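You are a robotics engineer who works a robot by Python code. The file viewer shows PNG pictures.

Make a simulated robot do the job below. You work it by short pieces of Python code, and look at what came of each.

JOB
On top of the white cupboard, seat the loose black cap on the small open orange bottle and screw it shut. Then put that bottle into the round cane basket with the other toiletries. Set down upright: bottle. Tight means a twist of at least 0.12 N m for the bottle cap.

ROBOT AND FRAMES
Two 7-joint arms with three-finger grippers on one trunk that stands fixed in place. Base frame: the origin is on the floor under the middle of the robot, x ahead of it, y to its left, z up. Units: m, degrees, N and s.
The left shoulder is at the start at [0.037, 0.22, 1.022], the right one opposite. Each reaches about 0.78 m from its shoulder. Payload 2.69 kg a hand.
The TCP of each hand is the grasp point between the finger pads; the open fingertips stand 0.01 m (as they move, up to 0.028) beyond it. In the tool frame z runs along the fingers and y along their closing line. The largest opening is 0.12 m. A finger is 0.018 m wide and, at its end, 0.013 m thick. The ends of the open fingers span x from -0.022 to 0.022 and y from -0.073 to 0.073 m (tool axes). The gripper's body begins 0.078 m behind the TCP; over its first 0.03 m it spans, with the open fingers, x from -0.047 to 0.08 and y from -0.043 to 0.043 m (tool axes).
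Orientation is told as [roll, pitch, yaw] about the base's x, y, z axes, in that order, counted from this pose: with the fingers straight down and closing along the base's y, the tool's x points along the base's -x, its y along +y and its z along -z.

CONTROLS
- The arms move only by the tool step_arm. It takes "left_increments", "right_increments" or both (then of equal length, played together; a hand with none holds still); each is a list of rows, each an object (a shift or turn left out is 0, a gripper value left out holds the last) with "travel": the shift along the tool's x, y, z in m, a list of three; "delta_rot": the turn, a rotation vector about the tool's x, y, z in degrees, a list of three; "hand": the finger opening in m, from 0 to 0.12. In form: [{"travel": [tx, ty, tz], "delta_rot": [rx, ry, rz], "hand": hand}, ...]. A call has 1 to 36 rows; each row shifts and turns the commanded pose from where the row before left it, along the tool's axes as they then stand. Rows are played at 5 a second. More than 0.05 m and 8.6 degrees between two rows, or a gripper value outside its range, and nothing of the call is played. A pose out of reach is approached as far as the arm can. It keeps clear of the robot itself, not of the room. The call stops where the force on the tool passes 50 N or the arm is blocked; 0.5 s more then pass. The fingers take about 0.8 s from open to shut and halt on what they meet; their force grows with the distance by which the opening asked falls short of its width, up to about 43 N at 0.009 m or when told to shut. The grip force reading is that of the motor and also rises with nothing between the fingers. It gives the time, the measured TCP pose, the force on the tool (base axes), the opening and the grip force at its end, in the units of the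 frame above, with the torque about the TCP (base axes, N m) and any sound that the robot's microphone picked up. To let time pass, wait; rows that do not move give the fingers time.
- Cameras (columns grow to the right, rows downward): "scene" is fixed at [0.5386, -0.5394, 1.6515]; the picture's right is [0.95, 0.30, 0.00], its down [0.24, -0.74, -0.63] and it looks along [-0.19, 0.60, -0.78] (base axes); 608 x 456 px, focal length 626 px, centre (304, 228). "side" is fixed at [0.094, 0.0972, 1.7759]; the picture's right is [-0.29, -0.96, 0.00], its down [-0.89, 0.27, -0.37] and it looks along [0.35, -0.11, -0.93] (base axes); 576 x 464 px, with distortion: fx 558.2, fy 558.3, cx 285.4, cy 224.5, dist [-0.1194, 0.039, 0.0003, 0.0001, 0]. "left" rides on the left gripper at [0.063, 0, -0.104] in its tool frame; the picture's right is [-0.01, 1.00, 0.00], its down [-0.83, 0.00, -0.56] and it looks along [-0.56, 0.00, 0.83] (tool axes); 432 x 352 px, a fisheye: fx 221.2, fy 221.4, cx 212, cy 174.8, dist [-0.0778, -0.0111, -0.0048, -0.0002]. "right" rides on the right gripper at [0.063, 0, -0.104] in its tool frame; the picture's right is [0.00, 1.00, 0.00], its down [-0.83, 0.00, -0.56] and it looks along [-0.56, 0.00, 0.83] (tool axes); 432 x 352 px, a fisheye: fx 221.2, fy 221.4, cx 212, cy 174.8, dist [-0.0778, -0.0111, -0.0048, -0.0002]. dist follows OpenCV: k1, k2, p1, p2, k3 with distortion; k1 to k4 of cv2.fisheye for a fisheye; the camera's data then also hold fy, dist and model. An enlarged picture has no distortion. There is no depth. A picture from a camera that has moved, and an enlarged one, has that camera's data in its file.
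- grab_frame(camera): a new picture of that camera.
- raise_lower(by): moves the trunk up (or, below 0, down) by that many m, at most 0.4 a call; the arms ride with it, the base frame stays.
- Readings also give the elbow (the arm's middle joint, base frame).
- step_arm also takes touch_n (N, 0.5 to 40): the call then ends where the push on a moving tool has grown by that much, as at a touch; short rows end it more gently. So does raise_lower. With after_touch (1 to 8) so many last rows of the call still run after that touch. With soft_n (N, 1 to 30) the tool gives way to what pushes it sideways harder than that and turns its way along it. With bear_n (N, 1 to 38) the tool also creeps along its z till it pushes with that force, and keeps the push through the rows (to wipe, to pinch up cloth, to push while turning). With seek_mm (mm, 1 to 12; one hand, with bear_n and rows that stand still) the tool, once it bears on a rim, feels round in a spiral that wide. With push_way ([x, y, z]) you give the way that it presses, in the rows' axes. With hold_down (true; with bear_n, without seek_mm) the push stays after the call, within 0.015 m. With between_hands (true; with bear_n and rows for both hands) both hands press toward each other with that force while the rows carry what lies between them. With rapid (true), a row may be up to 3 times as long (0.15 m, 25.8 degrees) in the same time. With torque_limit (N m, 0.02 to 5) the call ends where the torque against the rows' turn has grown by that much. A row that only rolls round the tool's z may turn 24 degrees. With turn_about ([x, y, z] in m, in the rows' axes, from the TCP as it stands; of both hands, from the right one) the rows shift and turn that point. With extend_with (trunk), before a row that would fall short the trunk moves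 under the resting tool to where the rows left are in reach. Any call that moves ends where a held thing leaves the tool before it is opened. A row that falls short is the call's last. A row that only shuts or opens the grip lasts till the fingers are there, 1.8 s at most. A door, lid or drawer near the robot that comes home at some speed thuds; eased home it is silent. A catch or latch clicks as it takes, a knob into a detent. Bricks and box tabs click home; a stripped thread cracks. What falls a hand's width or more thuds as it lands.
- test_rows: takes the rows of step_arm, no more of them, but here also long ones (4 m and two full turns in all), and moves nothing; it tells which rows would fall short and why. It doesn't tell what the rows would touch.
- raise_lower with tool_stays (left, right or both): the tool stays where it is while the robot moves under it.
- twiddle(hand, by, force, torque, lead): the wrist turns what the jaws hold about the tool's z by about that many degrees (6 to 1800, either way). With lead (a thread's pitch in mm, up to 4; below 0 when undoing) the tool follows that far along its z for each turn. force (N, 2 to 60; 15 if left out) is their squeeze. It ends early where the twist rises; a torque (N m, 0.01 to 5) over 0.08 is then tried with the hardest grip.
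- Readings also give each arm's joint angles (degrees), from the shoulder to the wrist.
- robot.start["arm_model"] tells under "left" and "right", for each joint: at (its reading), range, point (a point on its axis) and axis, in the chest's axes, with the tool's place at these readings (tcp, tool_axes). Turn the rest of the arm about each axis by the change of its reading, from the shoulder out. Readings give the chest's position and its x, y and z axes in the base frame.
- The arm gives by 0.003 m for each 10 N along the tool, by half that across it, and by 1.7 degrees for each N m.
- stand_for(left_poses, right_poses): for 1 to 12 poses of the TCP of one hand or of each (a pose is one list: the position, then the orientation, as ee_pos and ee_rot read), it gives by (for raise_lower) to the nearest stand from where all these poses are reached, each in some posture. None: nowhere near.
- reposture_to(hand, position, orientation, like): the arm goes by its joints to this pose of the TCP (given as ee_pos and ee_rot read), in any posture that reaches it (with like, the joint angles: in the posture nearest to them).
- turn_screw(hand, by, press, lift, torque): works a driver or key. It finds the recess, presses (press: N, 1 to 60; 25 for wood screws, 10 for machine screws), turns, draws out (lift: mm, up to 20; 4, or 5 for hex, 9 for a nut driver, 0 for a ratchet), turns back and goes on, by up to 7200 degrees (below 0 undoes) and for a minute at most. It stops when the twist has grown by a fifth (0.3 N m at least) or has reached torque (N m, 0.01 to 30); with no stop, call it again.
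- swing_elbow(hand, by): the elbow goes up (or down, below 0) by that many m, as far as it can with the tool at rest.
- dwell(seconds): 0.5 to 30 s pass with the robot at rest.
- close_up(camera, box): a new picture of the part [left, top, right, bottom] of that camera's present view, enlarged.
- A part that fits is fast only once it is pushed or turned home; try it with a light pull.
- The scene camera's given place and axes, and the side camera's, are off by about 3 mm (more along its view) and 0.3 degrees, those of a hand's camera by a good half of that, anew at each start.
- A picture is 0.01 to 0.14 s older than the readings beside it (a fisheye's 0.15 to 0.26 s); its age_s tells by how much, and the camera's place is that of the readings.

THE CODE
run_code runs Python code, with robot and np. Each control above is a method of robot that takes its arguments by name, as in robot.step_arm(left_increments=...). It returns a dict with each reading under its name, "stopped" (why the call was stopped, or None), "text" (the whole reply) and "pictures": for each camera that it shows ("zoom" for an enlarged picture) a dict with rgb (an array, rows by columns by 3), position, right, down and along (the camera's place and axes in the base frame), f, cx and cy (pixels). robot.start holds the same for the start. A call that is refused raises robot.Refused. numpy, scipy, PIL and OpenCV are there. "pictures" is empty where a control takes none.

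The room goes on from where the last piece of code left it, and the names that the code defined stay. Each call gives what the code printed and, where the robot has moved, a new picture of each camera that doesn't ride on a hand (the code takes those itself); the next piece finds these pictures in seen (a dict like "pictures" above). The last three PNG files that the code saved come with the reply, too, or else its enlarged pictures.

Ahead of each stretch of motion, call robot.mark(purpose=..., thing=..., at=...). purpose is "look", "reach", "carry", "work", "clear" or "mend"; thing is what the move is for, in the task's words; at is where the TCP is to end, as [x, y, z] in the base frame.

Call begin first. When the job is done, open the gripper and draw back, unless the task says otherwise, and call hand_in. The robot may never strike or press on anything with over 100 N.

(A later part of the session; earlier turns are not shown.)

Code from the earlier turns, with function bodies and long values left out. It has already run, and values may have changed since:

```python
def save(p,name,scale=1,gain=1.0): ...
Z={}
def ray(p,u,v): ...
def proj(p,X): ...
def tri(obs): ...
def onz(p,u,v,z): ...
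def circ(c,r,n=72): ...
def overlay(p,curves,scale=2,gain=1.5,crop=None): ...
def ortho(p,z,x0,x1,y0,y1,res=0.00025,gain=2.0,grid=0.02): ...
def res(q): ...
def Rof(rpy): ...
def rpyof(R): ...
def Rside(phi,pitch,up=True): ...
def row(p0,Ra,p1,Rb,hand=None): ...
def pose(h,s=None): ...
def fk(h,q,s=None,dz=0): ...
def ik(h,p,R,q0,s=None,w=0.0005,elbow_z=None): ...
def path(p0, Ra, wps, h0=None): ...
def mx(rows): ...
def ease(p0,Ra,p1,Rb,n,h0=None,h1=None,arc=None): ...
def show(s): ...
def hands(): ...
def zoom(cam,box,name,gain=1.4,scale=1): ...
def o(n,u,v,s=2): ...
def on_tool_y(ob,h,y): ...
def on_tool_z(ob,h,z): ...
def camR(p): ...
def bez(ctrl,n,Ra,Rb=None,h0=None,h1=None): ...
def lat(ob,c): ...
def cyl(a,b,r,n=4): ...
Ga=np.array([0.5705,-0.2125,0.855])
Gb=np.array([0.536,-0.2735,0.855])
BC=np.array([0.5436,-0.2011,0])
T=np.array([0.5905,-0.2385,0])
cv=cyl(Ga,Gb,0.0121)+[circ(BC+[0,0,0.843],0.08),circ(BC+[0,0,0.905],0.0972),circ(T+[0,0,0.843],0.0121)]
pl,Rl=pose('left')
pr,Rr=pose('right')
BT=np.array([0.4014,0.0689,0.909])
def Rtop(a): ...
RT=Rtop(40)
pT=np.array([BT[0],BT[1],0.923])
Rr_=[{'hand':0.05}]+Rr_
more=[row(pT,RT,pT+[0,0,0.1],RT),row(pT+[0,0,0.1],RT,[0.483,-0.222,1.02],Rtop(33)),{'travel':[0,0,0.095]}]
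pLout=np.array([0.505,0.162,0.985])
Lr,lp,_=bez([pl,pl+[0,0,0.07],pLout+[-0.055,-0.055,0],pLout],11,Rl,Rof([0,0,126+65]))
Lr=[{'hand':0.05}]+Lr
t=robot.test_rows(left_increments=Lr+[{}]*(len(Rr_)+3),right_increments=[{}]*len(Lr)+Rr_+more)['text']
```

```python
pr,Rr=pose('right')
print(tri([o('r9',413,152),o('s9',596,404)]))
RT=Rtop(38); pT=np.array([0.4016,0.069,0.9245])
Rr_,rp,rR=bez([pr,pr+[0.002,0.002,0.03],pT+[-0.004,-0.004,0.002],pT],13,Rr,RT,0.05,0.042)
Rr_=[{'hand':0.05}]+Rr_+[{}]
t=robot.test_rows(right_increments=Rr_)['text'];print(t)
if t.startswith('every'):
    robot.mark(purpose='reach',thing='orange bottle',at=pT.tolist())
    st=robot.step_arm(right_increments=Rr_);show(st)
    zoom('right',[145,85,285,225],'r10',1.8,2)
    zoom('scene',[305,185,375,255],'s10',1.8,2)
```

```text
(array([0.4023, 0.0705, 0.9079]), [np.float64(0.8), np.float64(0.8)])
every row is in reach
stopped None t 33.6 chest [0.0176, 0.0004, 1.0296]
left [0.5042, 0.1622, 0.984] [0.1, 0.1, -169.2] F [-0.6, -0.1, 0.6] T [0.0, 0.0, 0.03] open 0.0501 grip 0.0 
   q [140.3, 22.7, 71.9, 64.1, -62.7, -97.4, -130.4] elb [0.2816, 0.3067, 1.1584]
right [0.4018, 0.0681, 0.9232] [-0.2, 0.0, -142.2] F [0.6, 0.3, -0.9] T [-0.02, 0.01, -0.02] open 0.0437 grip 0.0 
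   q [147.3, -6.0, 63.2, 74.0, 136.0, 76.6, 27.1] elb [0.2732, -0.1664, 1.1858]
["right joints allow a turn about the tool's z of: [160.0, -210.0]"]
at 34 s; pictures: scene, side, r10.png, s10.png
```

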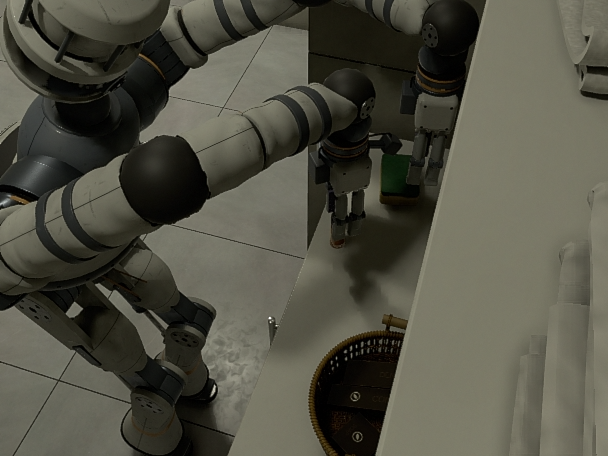

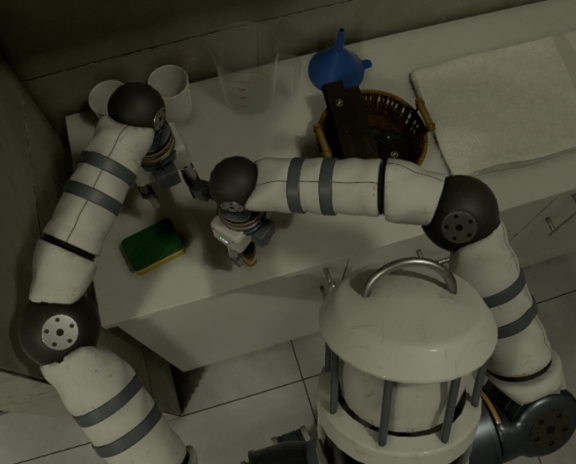

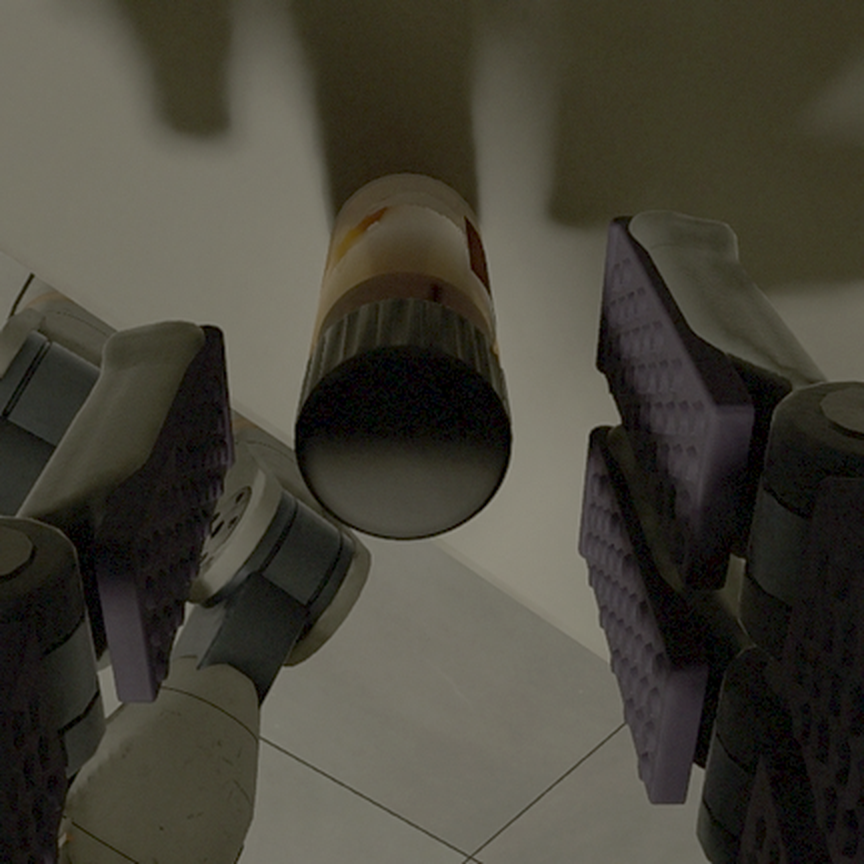

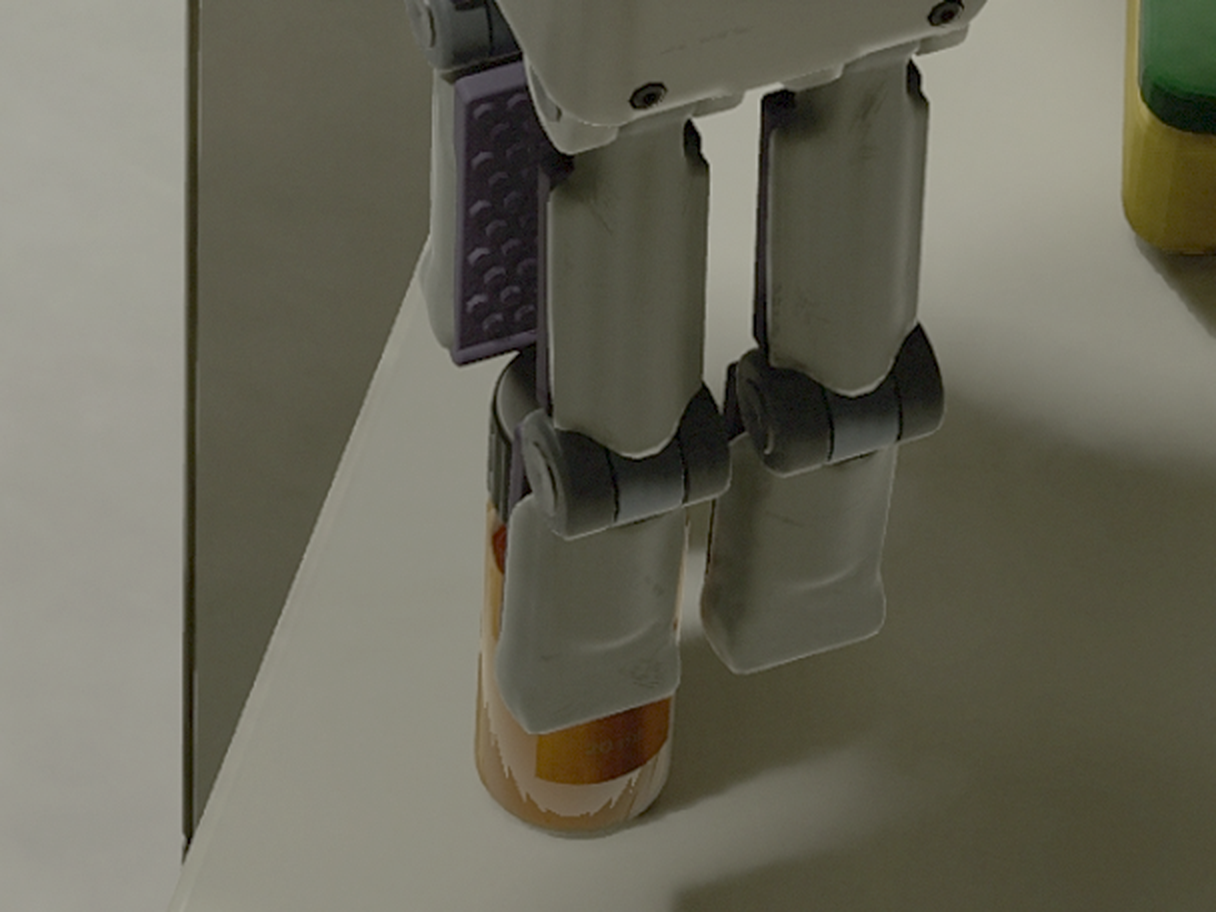

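```python
st=robot.step_arm(right_increments=[{'travel':[0,-0.001,0],'hand':0.032},{'hand':0.028},{'hand':0.018}]);show(st)
stG=st
zoom('right',[145,85,285,225],'r11',1.8,2)
zoom('scene',[305,185,375,255],'s11',1.8,2)
zoom('scene',[305,375,385,455],'s12',2.4,2)
pr,Rr=pose('right')
pHov=np.array([0.483,-0.223,0.975])
Rr_,rp,_=bez([pr,pr+[0,0,0.11],[0.44,-0.07,1.03],[0.483,-0.223,1.075],pHov],18,Rr,Rtop(33))
print(mx(Rr_));print(np.c_[rp,np.linalg.norm(rp[:,:2]-BC[:2],axis=1),rp[:,2]-0.085])
print(robot.test_rows(right_increments=Rr_)['text'])
```

```text
stopped None t 35.1 chest [0.0175, 0.0005, 1.0296]
left [0.5041, 0.1624, 0.9839] [0.1, 0.1, -169.2] F [0.9, 0.6, 0.2] T [0.0, 0.03, 0.0] open 0.0501 grip 0.0 
   q [140.3, 22.7, 71.9, 64.1, -62.6, -97.4, -130.4] elb [0.279, 0.3076, 1.1575]
right [0.4015, 0.0685, 0.923] [-0.2, 0.0, -142.2] F [0.5, 0.7, 0.0] T [-0.01, 0.0, 0.02] open 0.0235 grip 21.3 
   q [147.3, -6.0, 63.2, 74.0, 136.0, 76.6, 27.1] elb [0.2731, -0.1625, 1.1876]
["right joints allow a turn about the tool's z of: [160.0, -210.0]"]
(18, np.float64(0.0311), np.float64(0.33))
[[ 0.4015  0.0685  0.923   0.3048  0.838 ]
 [ 0.4018  0.0675  0.9374  0.3038  0.8524]
 [ 0.4028  0.0639  0.953   0.3     0.868 ]
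 [ 0.4048  0.0565  0.9686  0.2926  0.8836]
 [ 0.4081  0.0448  0.9834  0.2807  0.8984]
 [ 0.4127  0.0284  0.9968  0.2642  0.9118]
 [ 0.4185  0.0075  1.0085  0.2432  0.9235]
 [ 0.4254 -0.0174  1.0183  0.2184  0.9333]
 [ 0.4332 -0.0451  1.0261  0.1911  0.9411]
 [ 0.4414 -0.0745  1.0319  0.1627  0.9469]
 [ 0.4497 -0.1041  1.0353  0.135   0.9503]
 [ 0.4576 -0.1325  1.0364  0.11    0.9514]
 [ 0.4648 -0.1581  1.0347  0.0898  0.9497]
 [ 0.4709 -0.18    1.0302  0.0757  0.9452]
 [ 0.4758 -0.1974  1.0228  0.0679  0.9378]
 [ 0.4793 -0.21    1.0128  0.0649  0.9278]
 [ 0.4816 -0.2179  1.0009  0.0643  0.9159]
 [ 0.4827 -0.2219  0.9878  0.0644  0.9028]
 [ 0.483  -0.223   0.975   0.0644  0.89  ]]
every row is in reach
at 35 s; pictures: scene, side, r11.png, s11.png, s12.png
```

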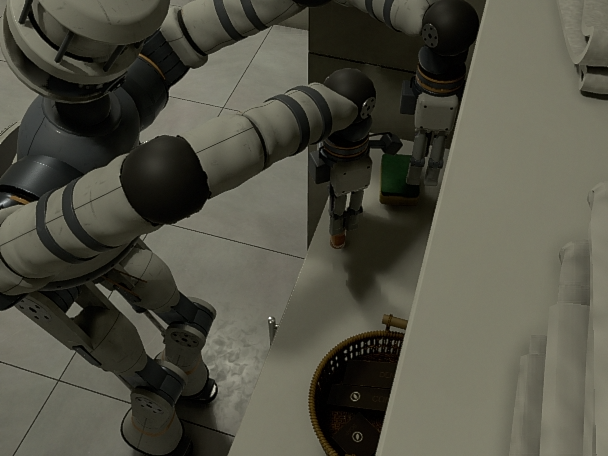

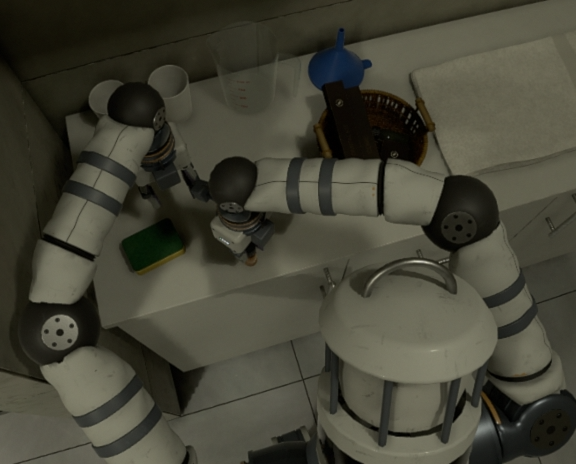

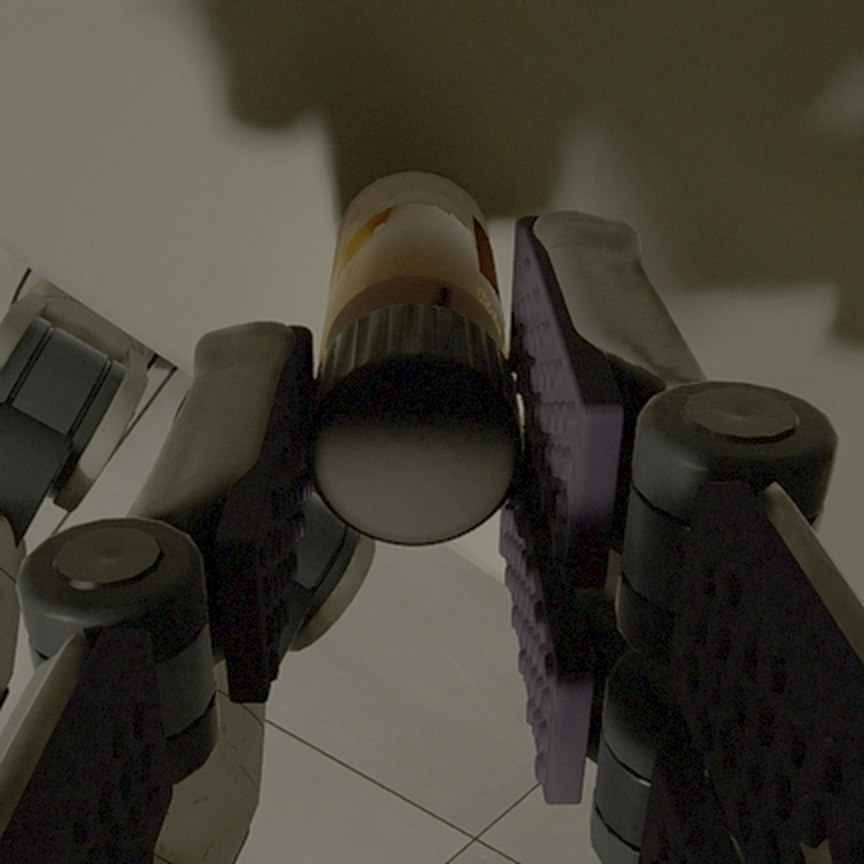

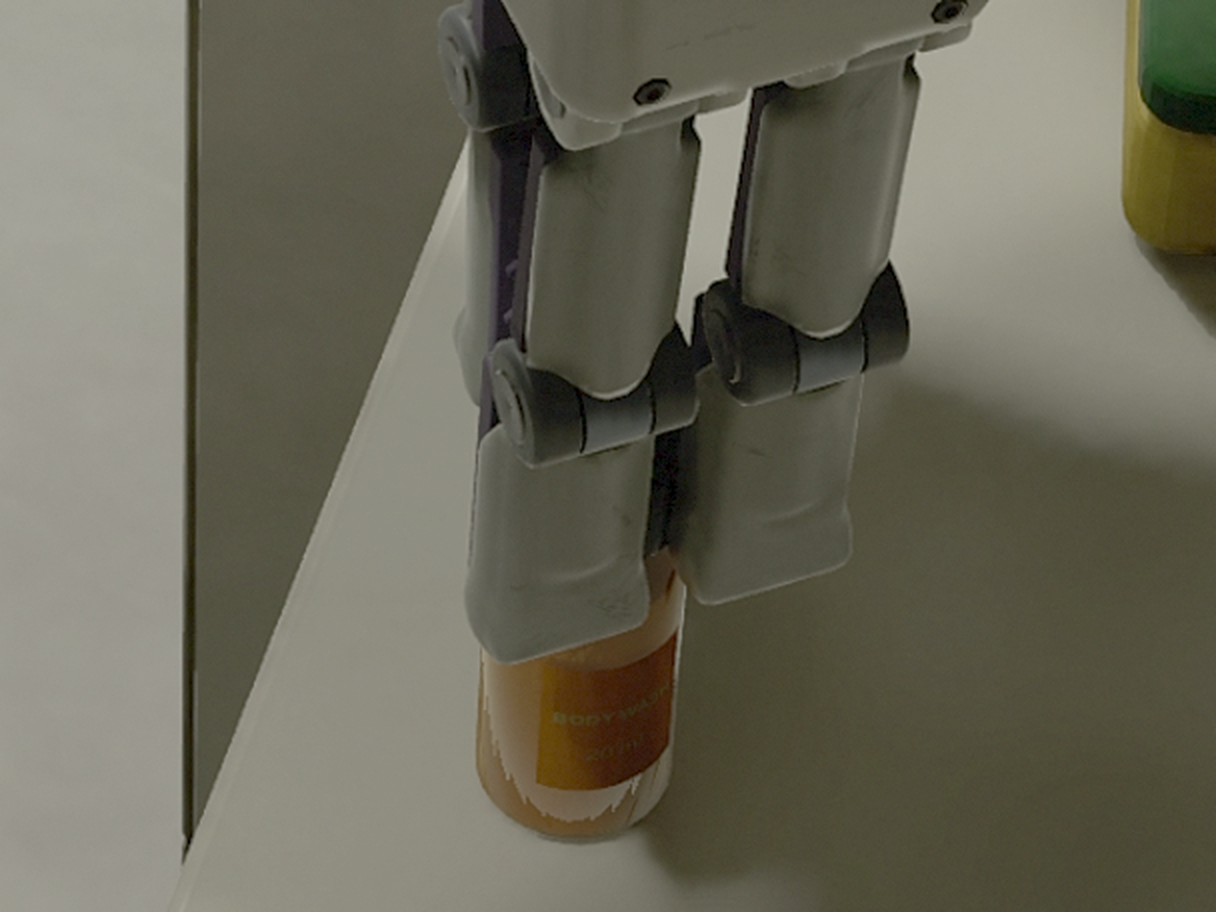

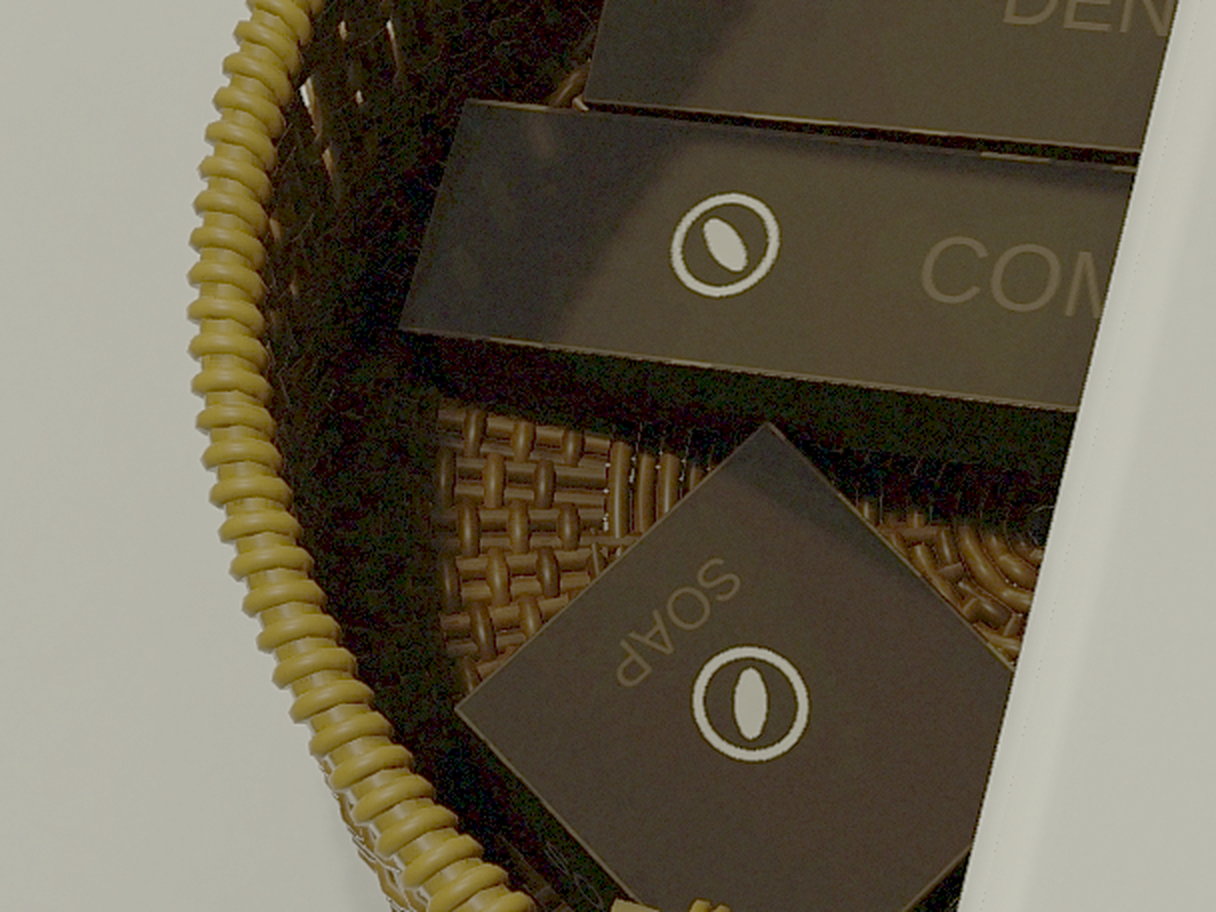

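```python
robot.mark(purpose='carry',thing='orange bottle',at=[0.483,-0.223,0.927])
st=robot.step_arm(right_increments=Rr_+[{},{}]);show(st)
zoom('right',[125,45,305,225],'r12',2.2,2)
zoom('scene',[300,366,390,456],'s13',2.4,2)
zoom('side',[335,140,415,205],'b3',2.2,2)
```

```text
stopped stopped in row 6 (right hand): the held thing left the tool; the commanded pose is now the measured one t 36.6 chest [0.0175, 0.0002, 1.0297]
left [0.5041, 0.1621, 0.9839] [0.1, 0.1, -169.2] F [-0.4, 1.1, -0.6] T [0.05, 0.01, 0.02] open 0.0501 grip 0.0 
   q [140.3, 22.7, 71.9, 64.1, -62.6, -97.3, -130.4] elb [0.279, 0.3076, 1.1575]
right [0.4138, 0.0173, 1.0049] [0.1, 0.2, -143.1] F [-0.2, -0.3, 0.2] T [0.02, -0.02, -0.03] open 0.0177 grip 0.1 
   q [151.6, 2.3, 68.6, 71.0, 135.1, 88.8, 23.1] elb [0.2608, -0.2062, 1.2074]
["right joints allow a turn about the tool's z of: [160.0, -200.0]", 'stopped in row 6 (right hand): the held thing left the tool; the commanded pose is now the measured one']
at 37 s; pictures: scene, side, r12.png, s13.png, b3.png
```

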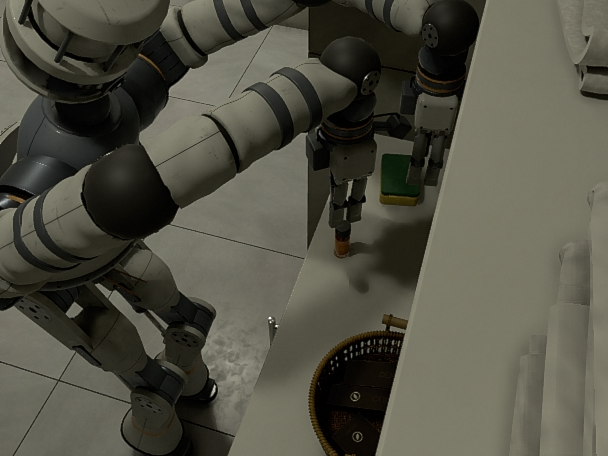

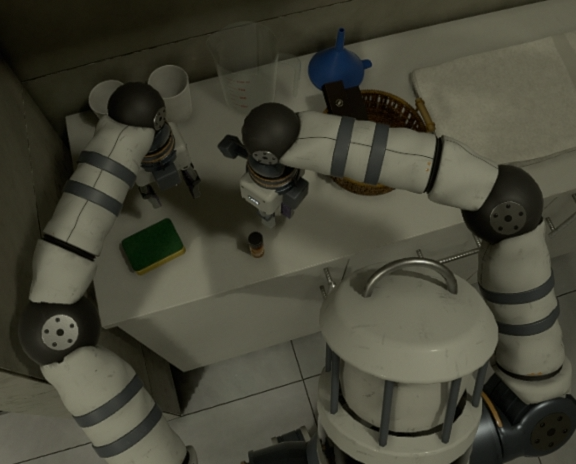

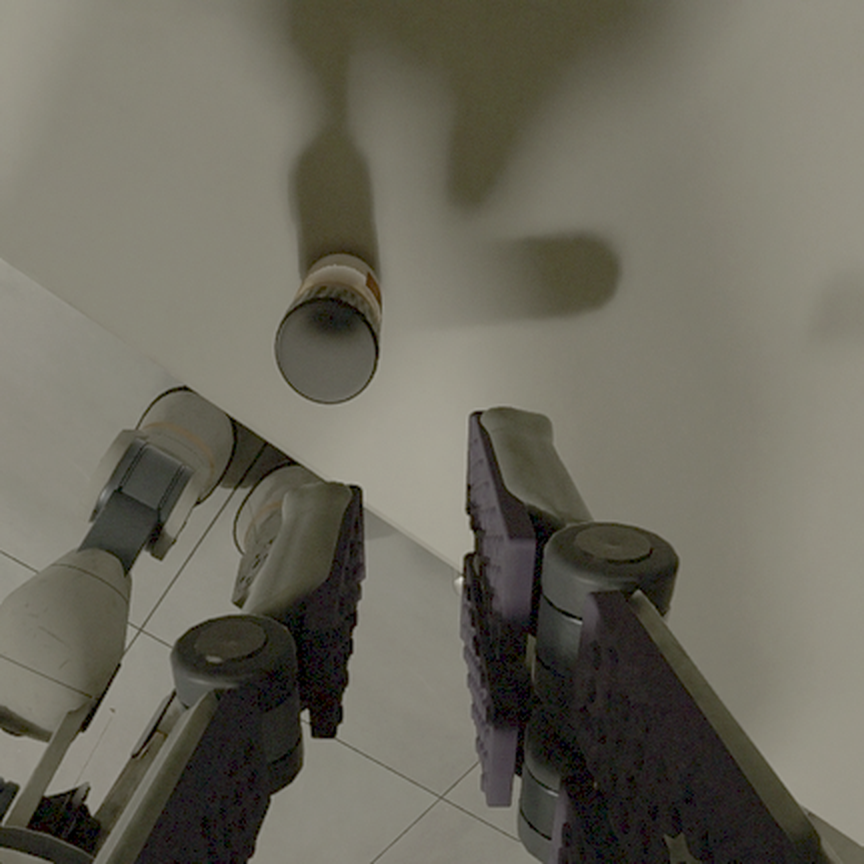

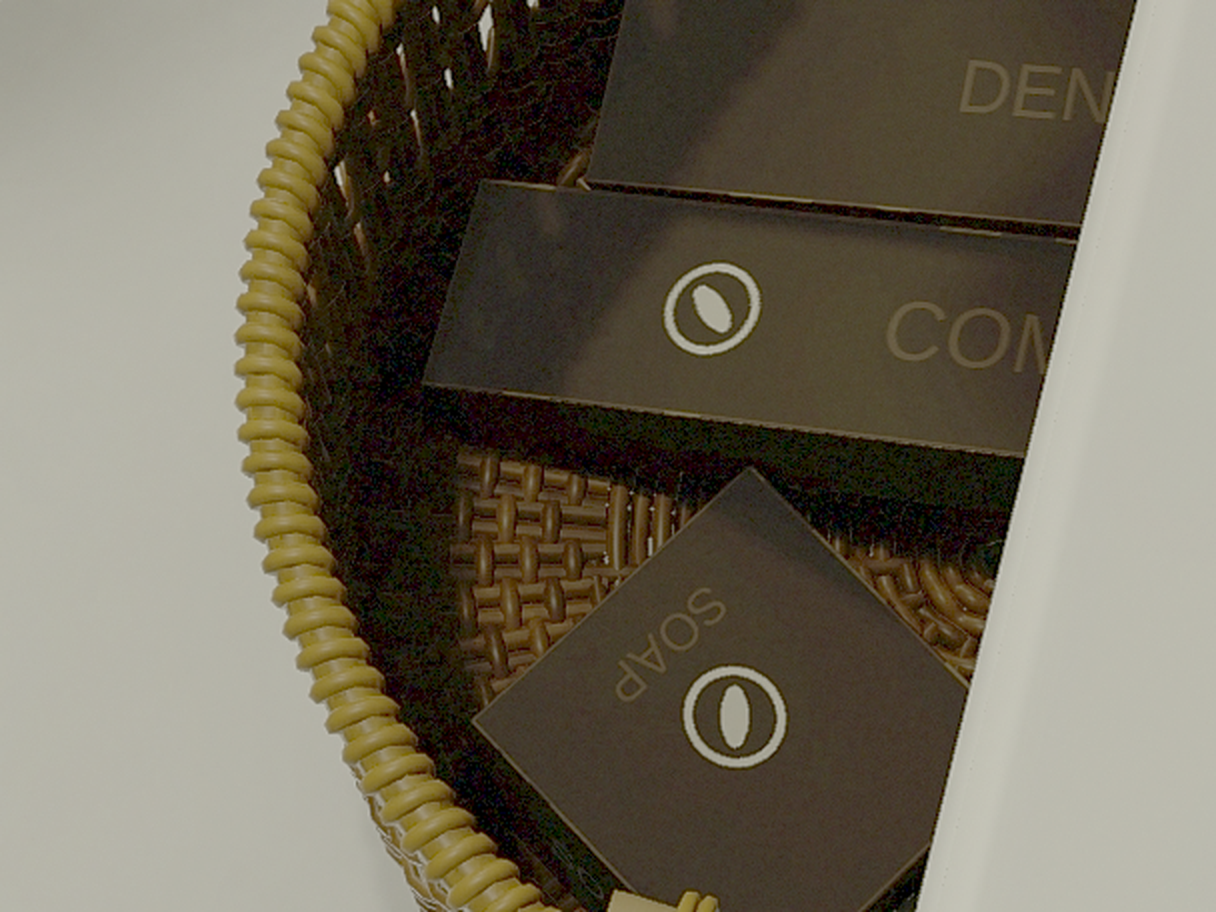

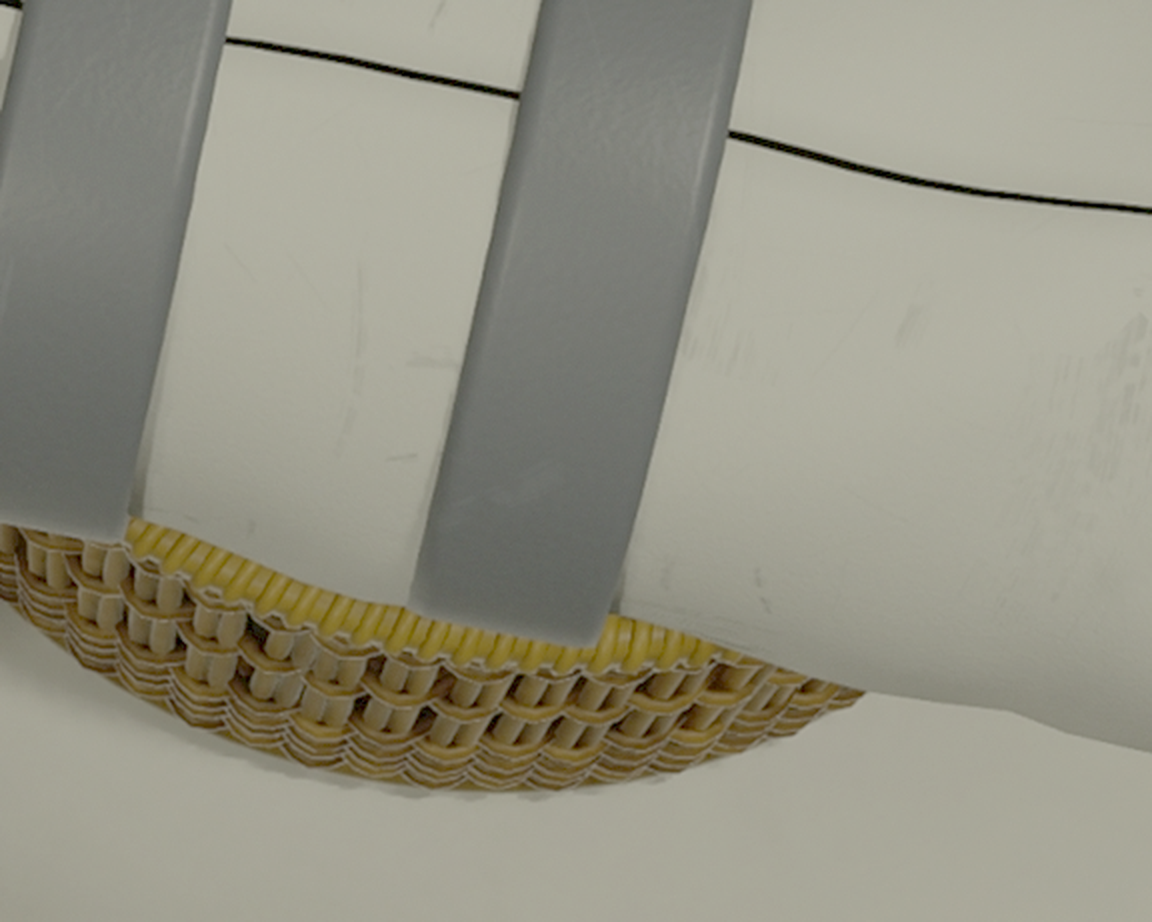

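```python
st=robot.dwell(seconds=0.7);show(st)
zoom('right',[125,45,305,225],'r12',1.8,2)
zoom('scene',[305,200,385,280],'s13',1.8,2)
zoom('side',[225,215,290,275],'b3',1.8,2)
```

```text
stopped None t 37.3 chest [0.0175, 0.0005, 1.0296]
left [0.5041, 0.1623, 0.984] [0.1, 0.1, -169.2] F [-0.4, 0.3, -0.2] T [0.01, 0.03, 0.0] open 0.0501 grip 0.1 
   q [140.3, 22.7, 71.9, 64.1, -62.6, -97.4, -130.4] elb [0.2825, 0.3053, 1.1565]
right [0.4138, 0.0176, 1.0049] [0.1, 0.1, -143.2] F [0.2, 0.1, 0.2] T [0.03, 0.01, -0.01] open 0.0177 grip 0.1 
   q [151.6, 2.1, 68.5, 70.7, 135.1, 89.0, 23.1] elb [0.2608, -0.2044, 1.2101]
at 37 s; pictures: scene, side, r12.png, s13.png, b3.png
```

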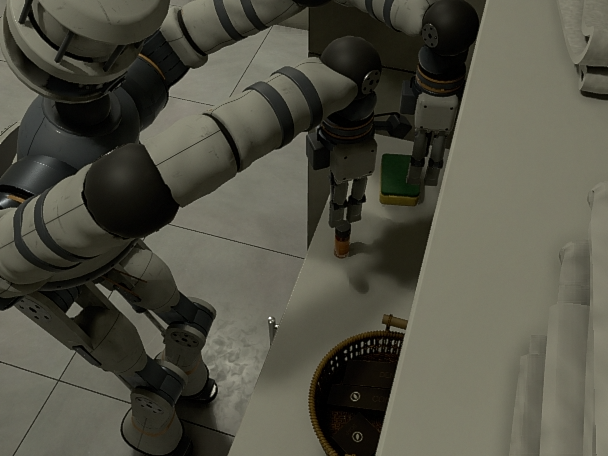

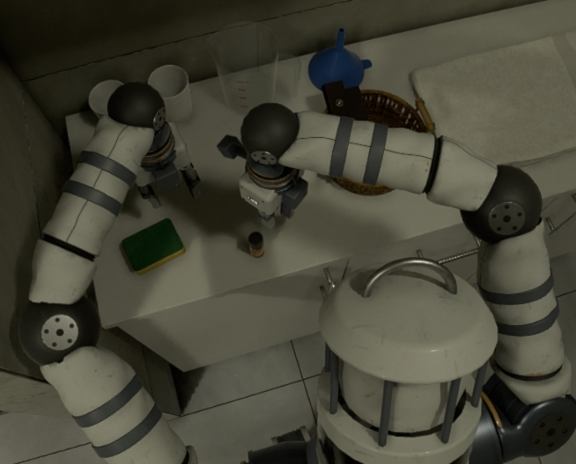

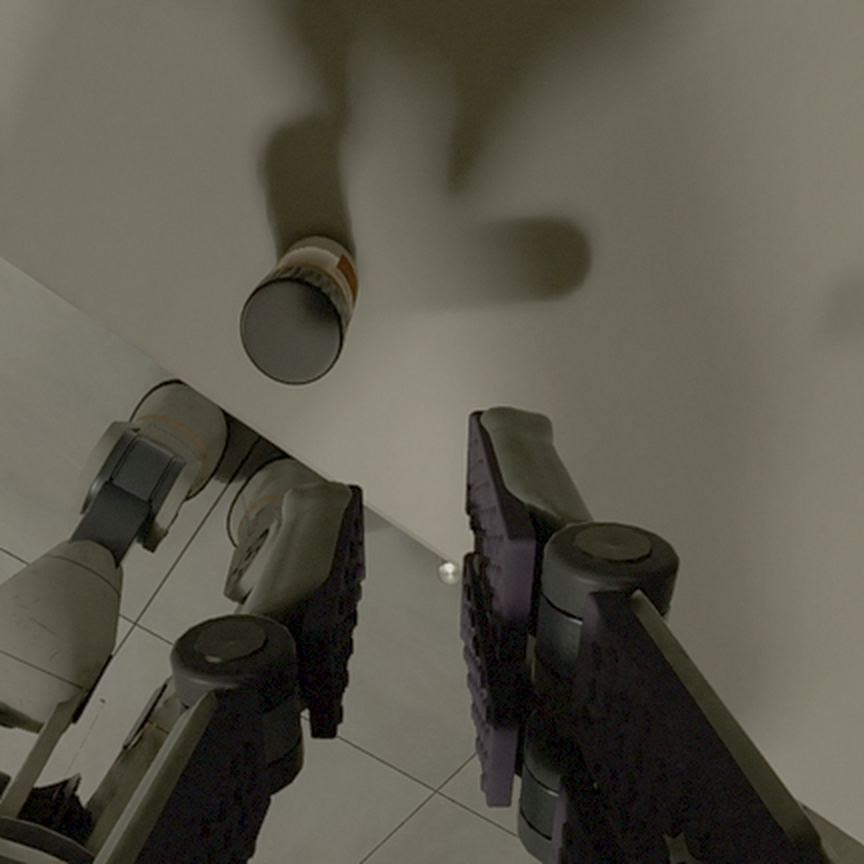

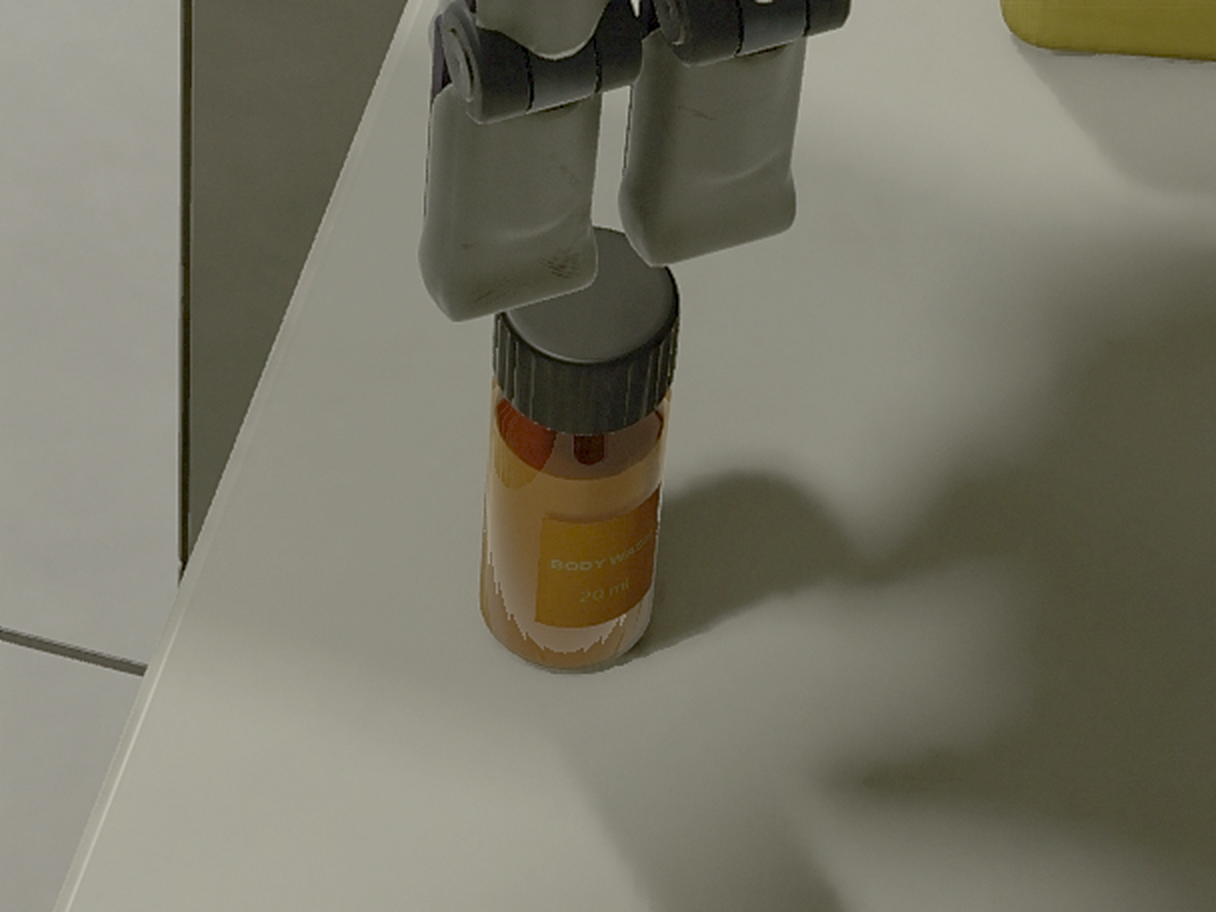

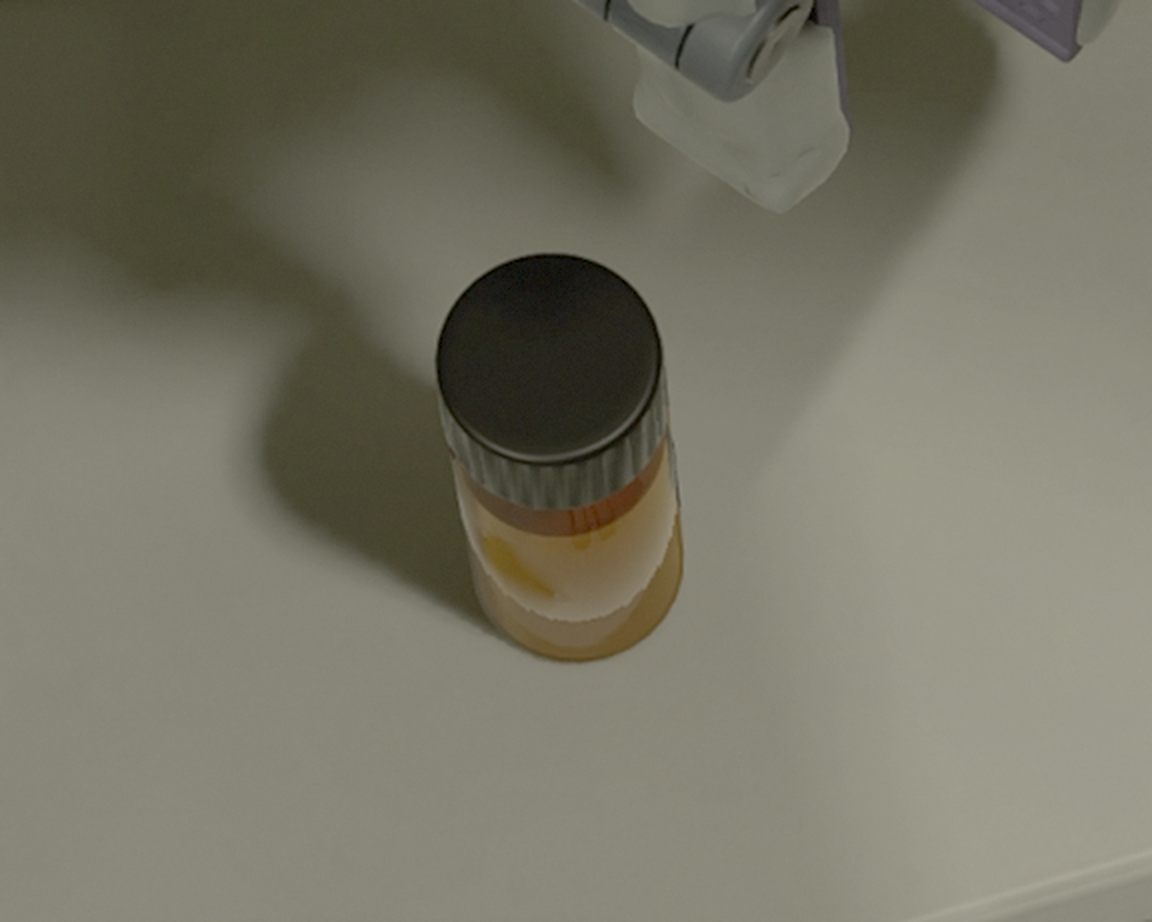

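```python
pr,Rr=pose('right')
X,e=tri([o('r12',292,331),o('s13',588,296),o('b3',549,360)]);print(X,e)
d_sc=onz(*o('s13',588,296),0.9085)-onz(*o('s9',596,404),0.9085);print(d_sc,onz(*o('r12',292,331),0.9085))
pT2=np.array([0.4015+d_sc[0],0.0688+d_sc[1],0.905]);pT2[:2]=(pT2[:2]+X[:2])/2;print(pT2)
Rr_,rp,_=bez([pr,[pT2[0],pT2[1],0.995],[pT2[0],pT2[1],0.97],[pT2[0],pT2[1],0.94],pT2],11,Rr,Rtop(36))
for r in Rr_: r['hand']=0.046
print(rp)
t=robot.test_rows(right_increments=Rr_)['text'];print(t)
if t.startswith('every'):
    robot.mark(purpose='mend',thing='orange bottle',at=pT2.tolist())
    st=robot.step_arm(right_increments=Rr_+[{}]);show(st)
    zoom('right',[145,105,285,245],'r14',1.8,2)
    zoom('scene',[305,200,385,280],'s14',1.8,2)
```

```text
[0.4127 0.0507 0.9105] [np.float64(2.4), np.float64(1.7), np.float64(1.8)]
[ 0.0114 -0.0171  0.    ] [0.4103 0.049  0.9085]
[0.4128 0.0512 0.905 ]
[[0.4138 0.0176 1.0049]
 [0.4136 0.025  1.0022]
 [0.4133 0.0327 0.9977]
 [0.4131 0.0395 0.9913]
 [0.413  0.0446 0.9828]
 [0.4129 0.048  0.9726]
 [0.4128 0.0499 0.9609]
 [0.4128 0.0507 0.9484]
 [0.4128 0.0511 0.9359]
 [0.4128 0.0512 0.9239]
 [0.4128 0.0512 0.9134]
 [0.4128 0.0512 0.905 ]]
every row is in reach
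stopped None t 39.9 chest [0.0175, 0.0005, 1.0296]
left [0.5041, 0.1624, 0.984] [0.1, 0.1, -169.2] F [0.0, -0.5, -0.1] T [-0.01, -0.01, 0.03] open 0.0501 grip 0.0 
   q [140.3, 22.7, 71.9, 64.1, -62.6, -97.4, -130.4] elb [0.2825, 0.3053, 1.1565]
right [0.4132, 0.0533, 0.9046] [-0.3, 0.1, -143.6] F [0.1, 0.2, 0.2] T [-0.02, -0.03, -0.01] open 0.0458 grip 0.0 
   q [143.1, -2.5, 64.6, 76.3, 130.2, 75.9, 29.6] elb [0.2835, -0.1821, 1.1697]
["right joints allow a turn about the tool's z of: [160.0, -210.0]"]
at 40 s; pictures: scene, side, r14.png, s14.png
```

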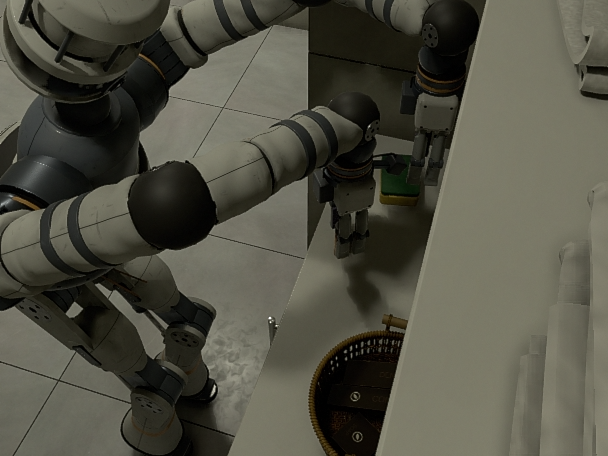

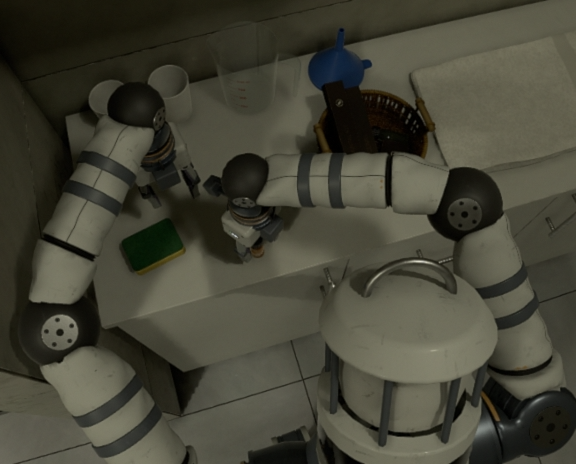

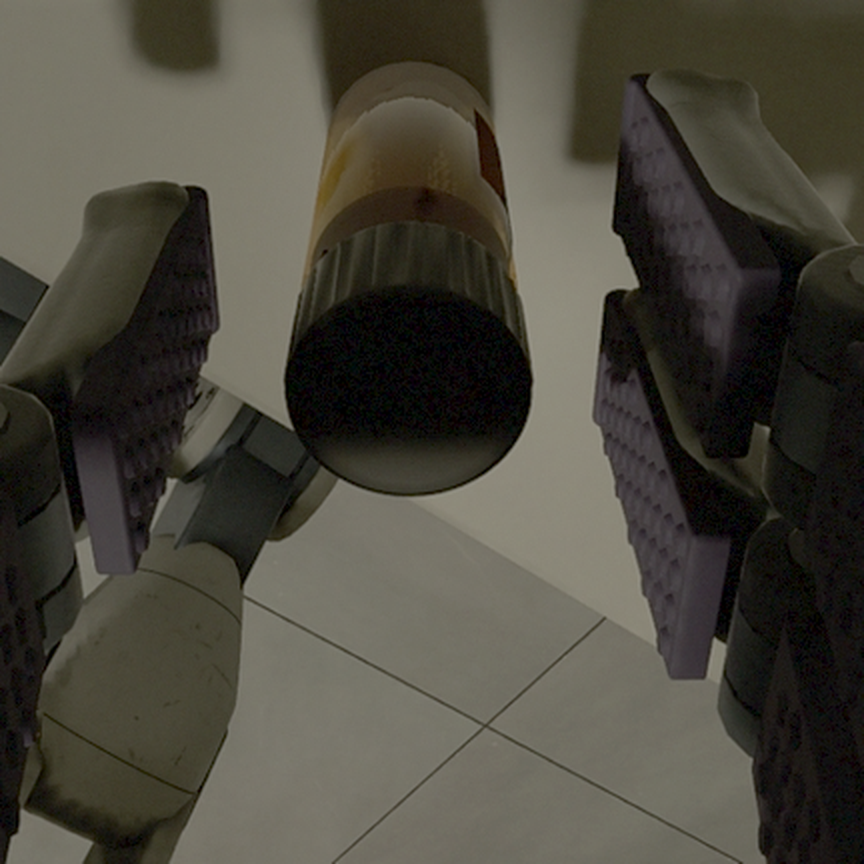

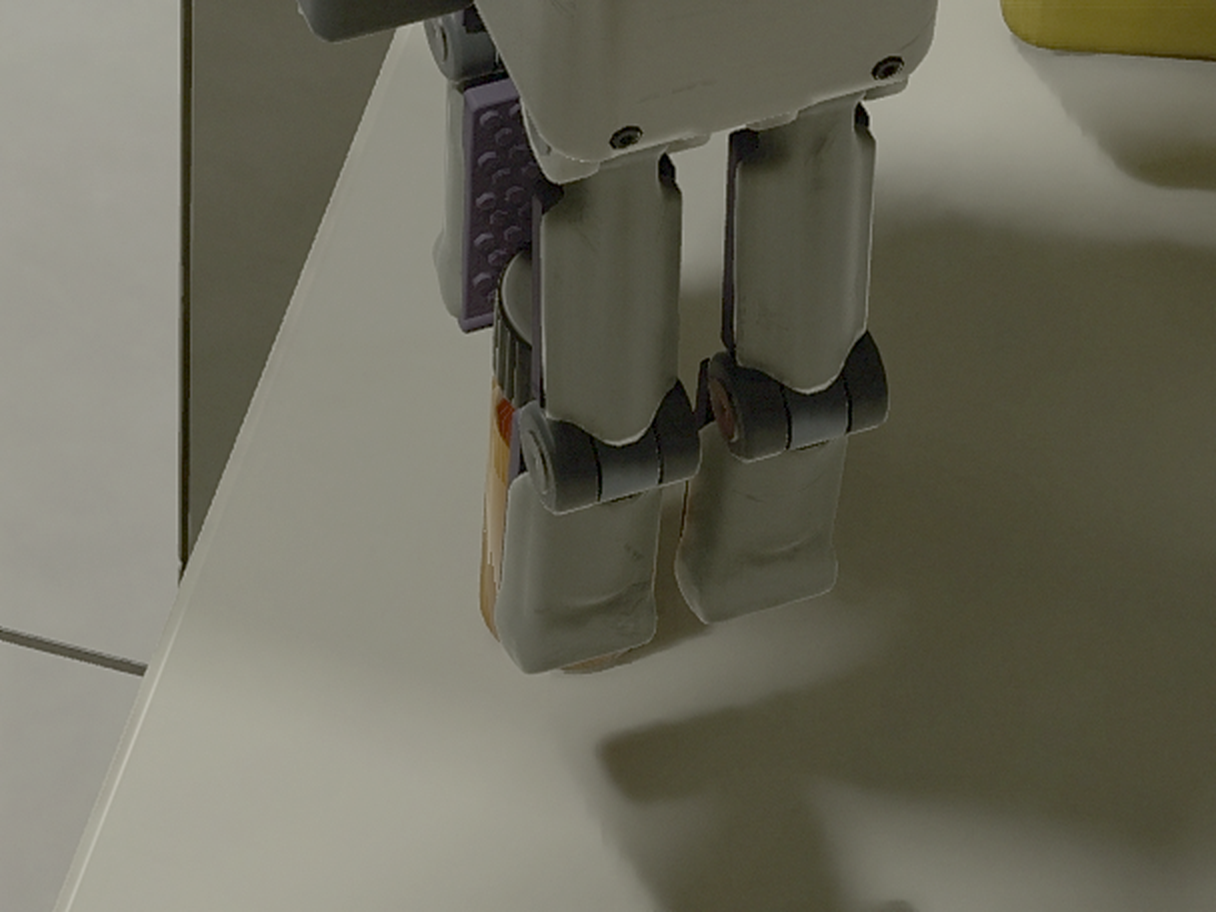

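```python
F=np.array([on_tool_z(o('r14',*uv),'right',0.0275) for uv in [(206,188),(219,328),(625,76),(612,226),(605,295),(593,418)]]);print(F)
c=(on_tool_z(o('r14',408,496),'right',-0.0035)+on_tool_z(o('r14',409,284),'right',-0.0035))/2;print(c)
off=np.array([c[0]-F[:,0].mean(),c[1]-(F[:2,1].mean()+F[2:,1].mean())/2,0]);print(off)
assert np.abs(off).max()<0.004
st=robot.step_arm(right_increments=[{'travel':off.tolist(),'hand':0.034},{'hand':0.028},{'hand':0.014}]);show(st)
stG=st
zoom('right',[145,105,285,245],'r15',1.8,2)
zoom('scene',[305,200,385,280],'s15',1.8,2)
```

```text
[[ 0.0069 -0.0237  0.0275]
 [-0.011  -0.0237  0.0275]
 [ 0.0199  0.0223  0.0275]
 [ 0.0025  0.0225  0.0275]
 [-0.0064  0.0225  0.0275]
 [-0.0238  0.0225  0.0275]]
[-0.0011 -0.0008 -0.0035]
[ 0.0009 -0.0001  0.    ]
stopped None t 41.5 chest [0.0175, 0.0005, 1.0296]
left [0.5041, 0.1623, 0.9839] [0.1, 0.1, -169.2] F [-0.4, -0.3, 0.4] T [0.0, 0.0, -0.04] open 0.0501 grip 0.0 
   q [140.3, 22.7, 71.9, 64.1, -62.6, -97.4, -130.4] elb [0.2825, 0.3053, 1.1565]
right [0.4136, 0.0533, 0.9049] [-0.3, -0.1, -144.3] F [-0.1, -0.5, 0.3] T [0.01, 0.02, 0.02] open 0.0234 grip 37.9 
   q [143.0, -2.6, 64.5, 76.0, 130.2, 76.0, 29.9] elb [0.2885, -0.1802, 1.1722]
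["right joints allow a turn about the tool's z of: [160.0, -210.0]"]
at 42 s; pictures: scene, side, r15.png, s15.png
```

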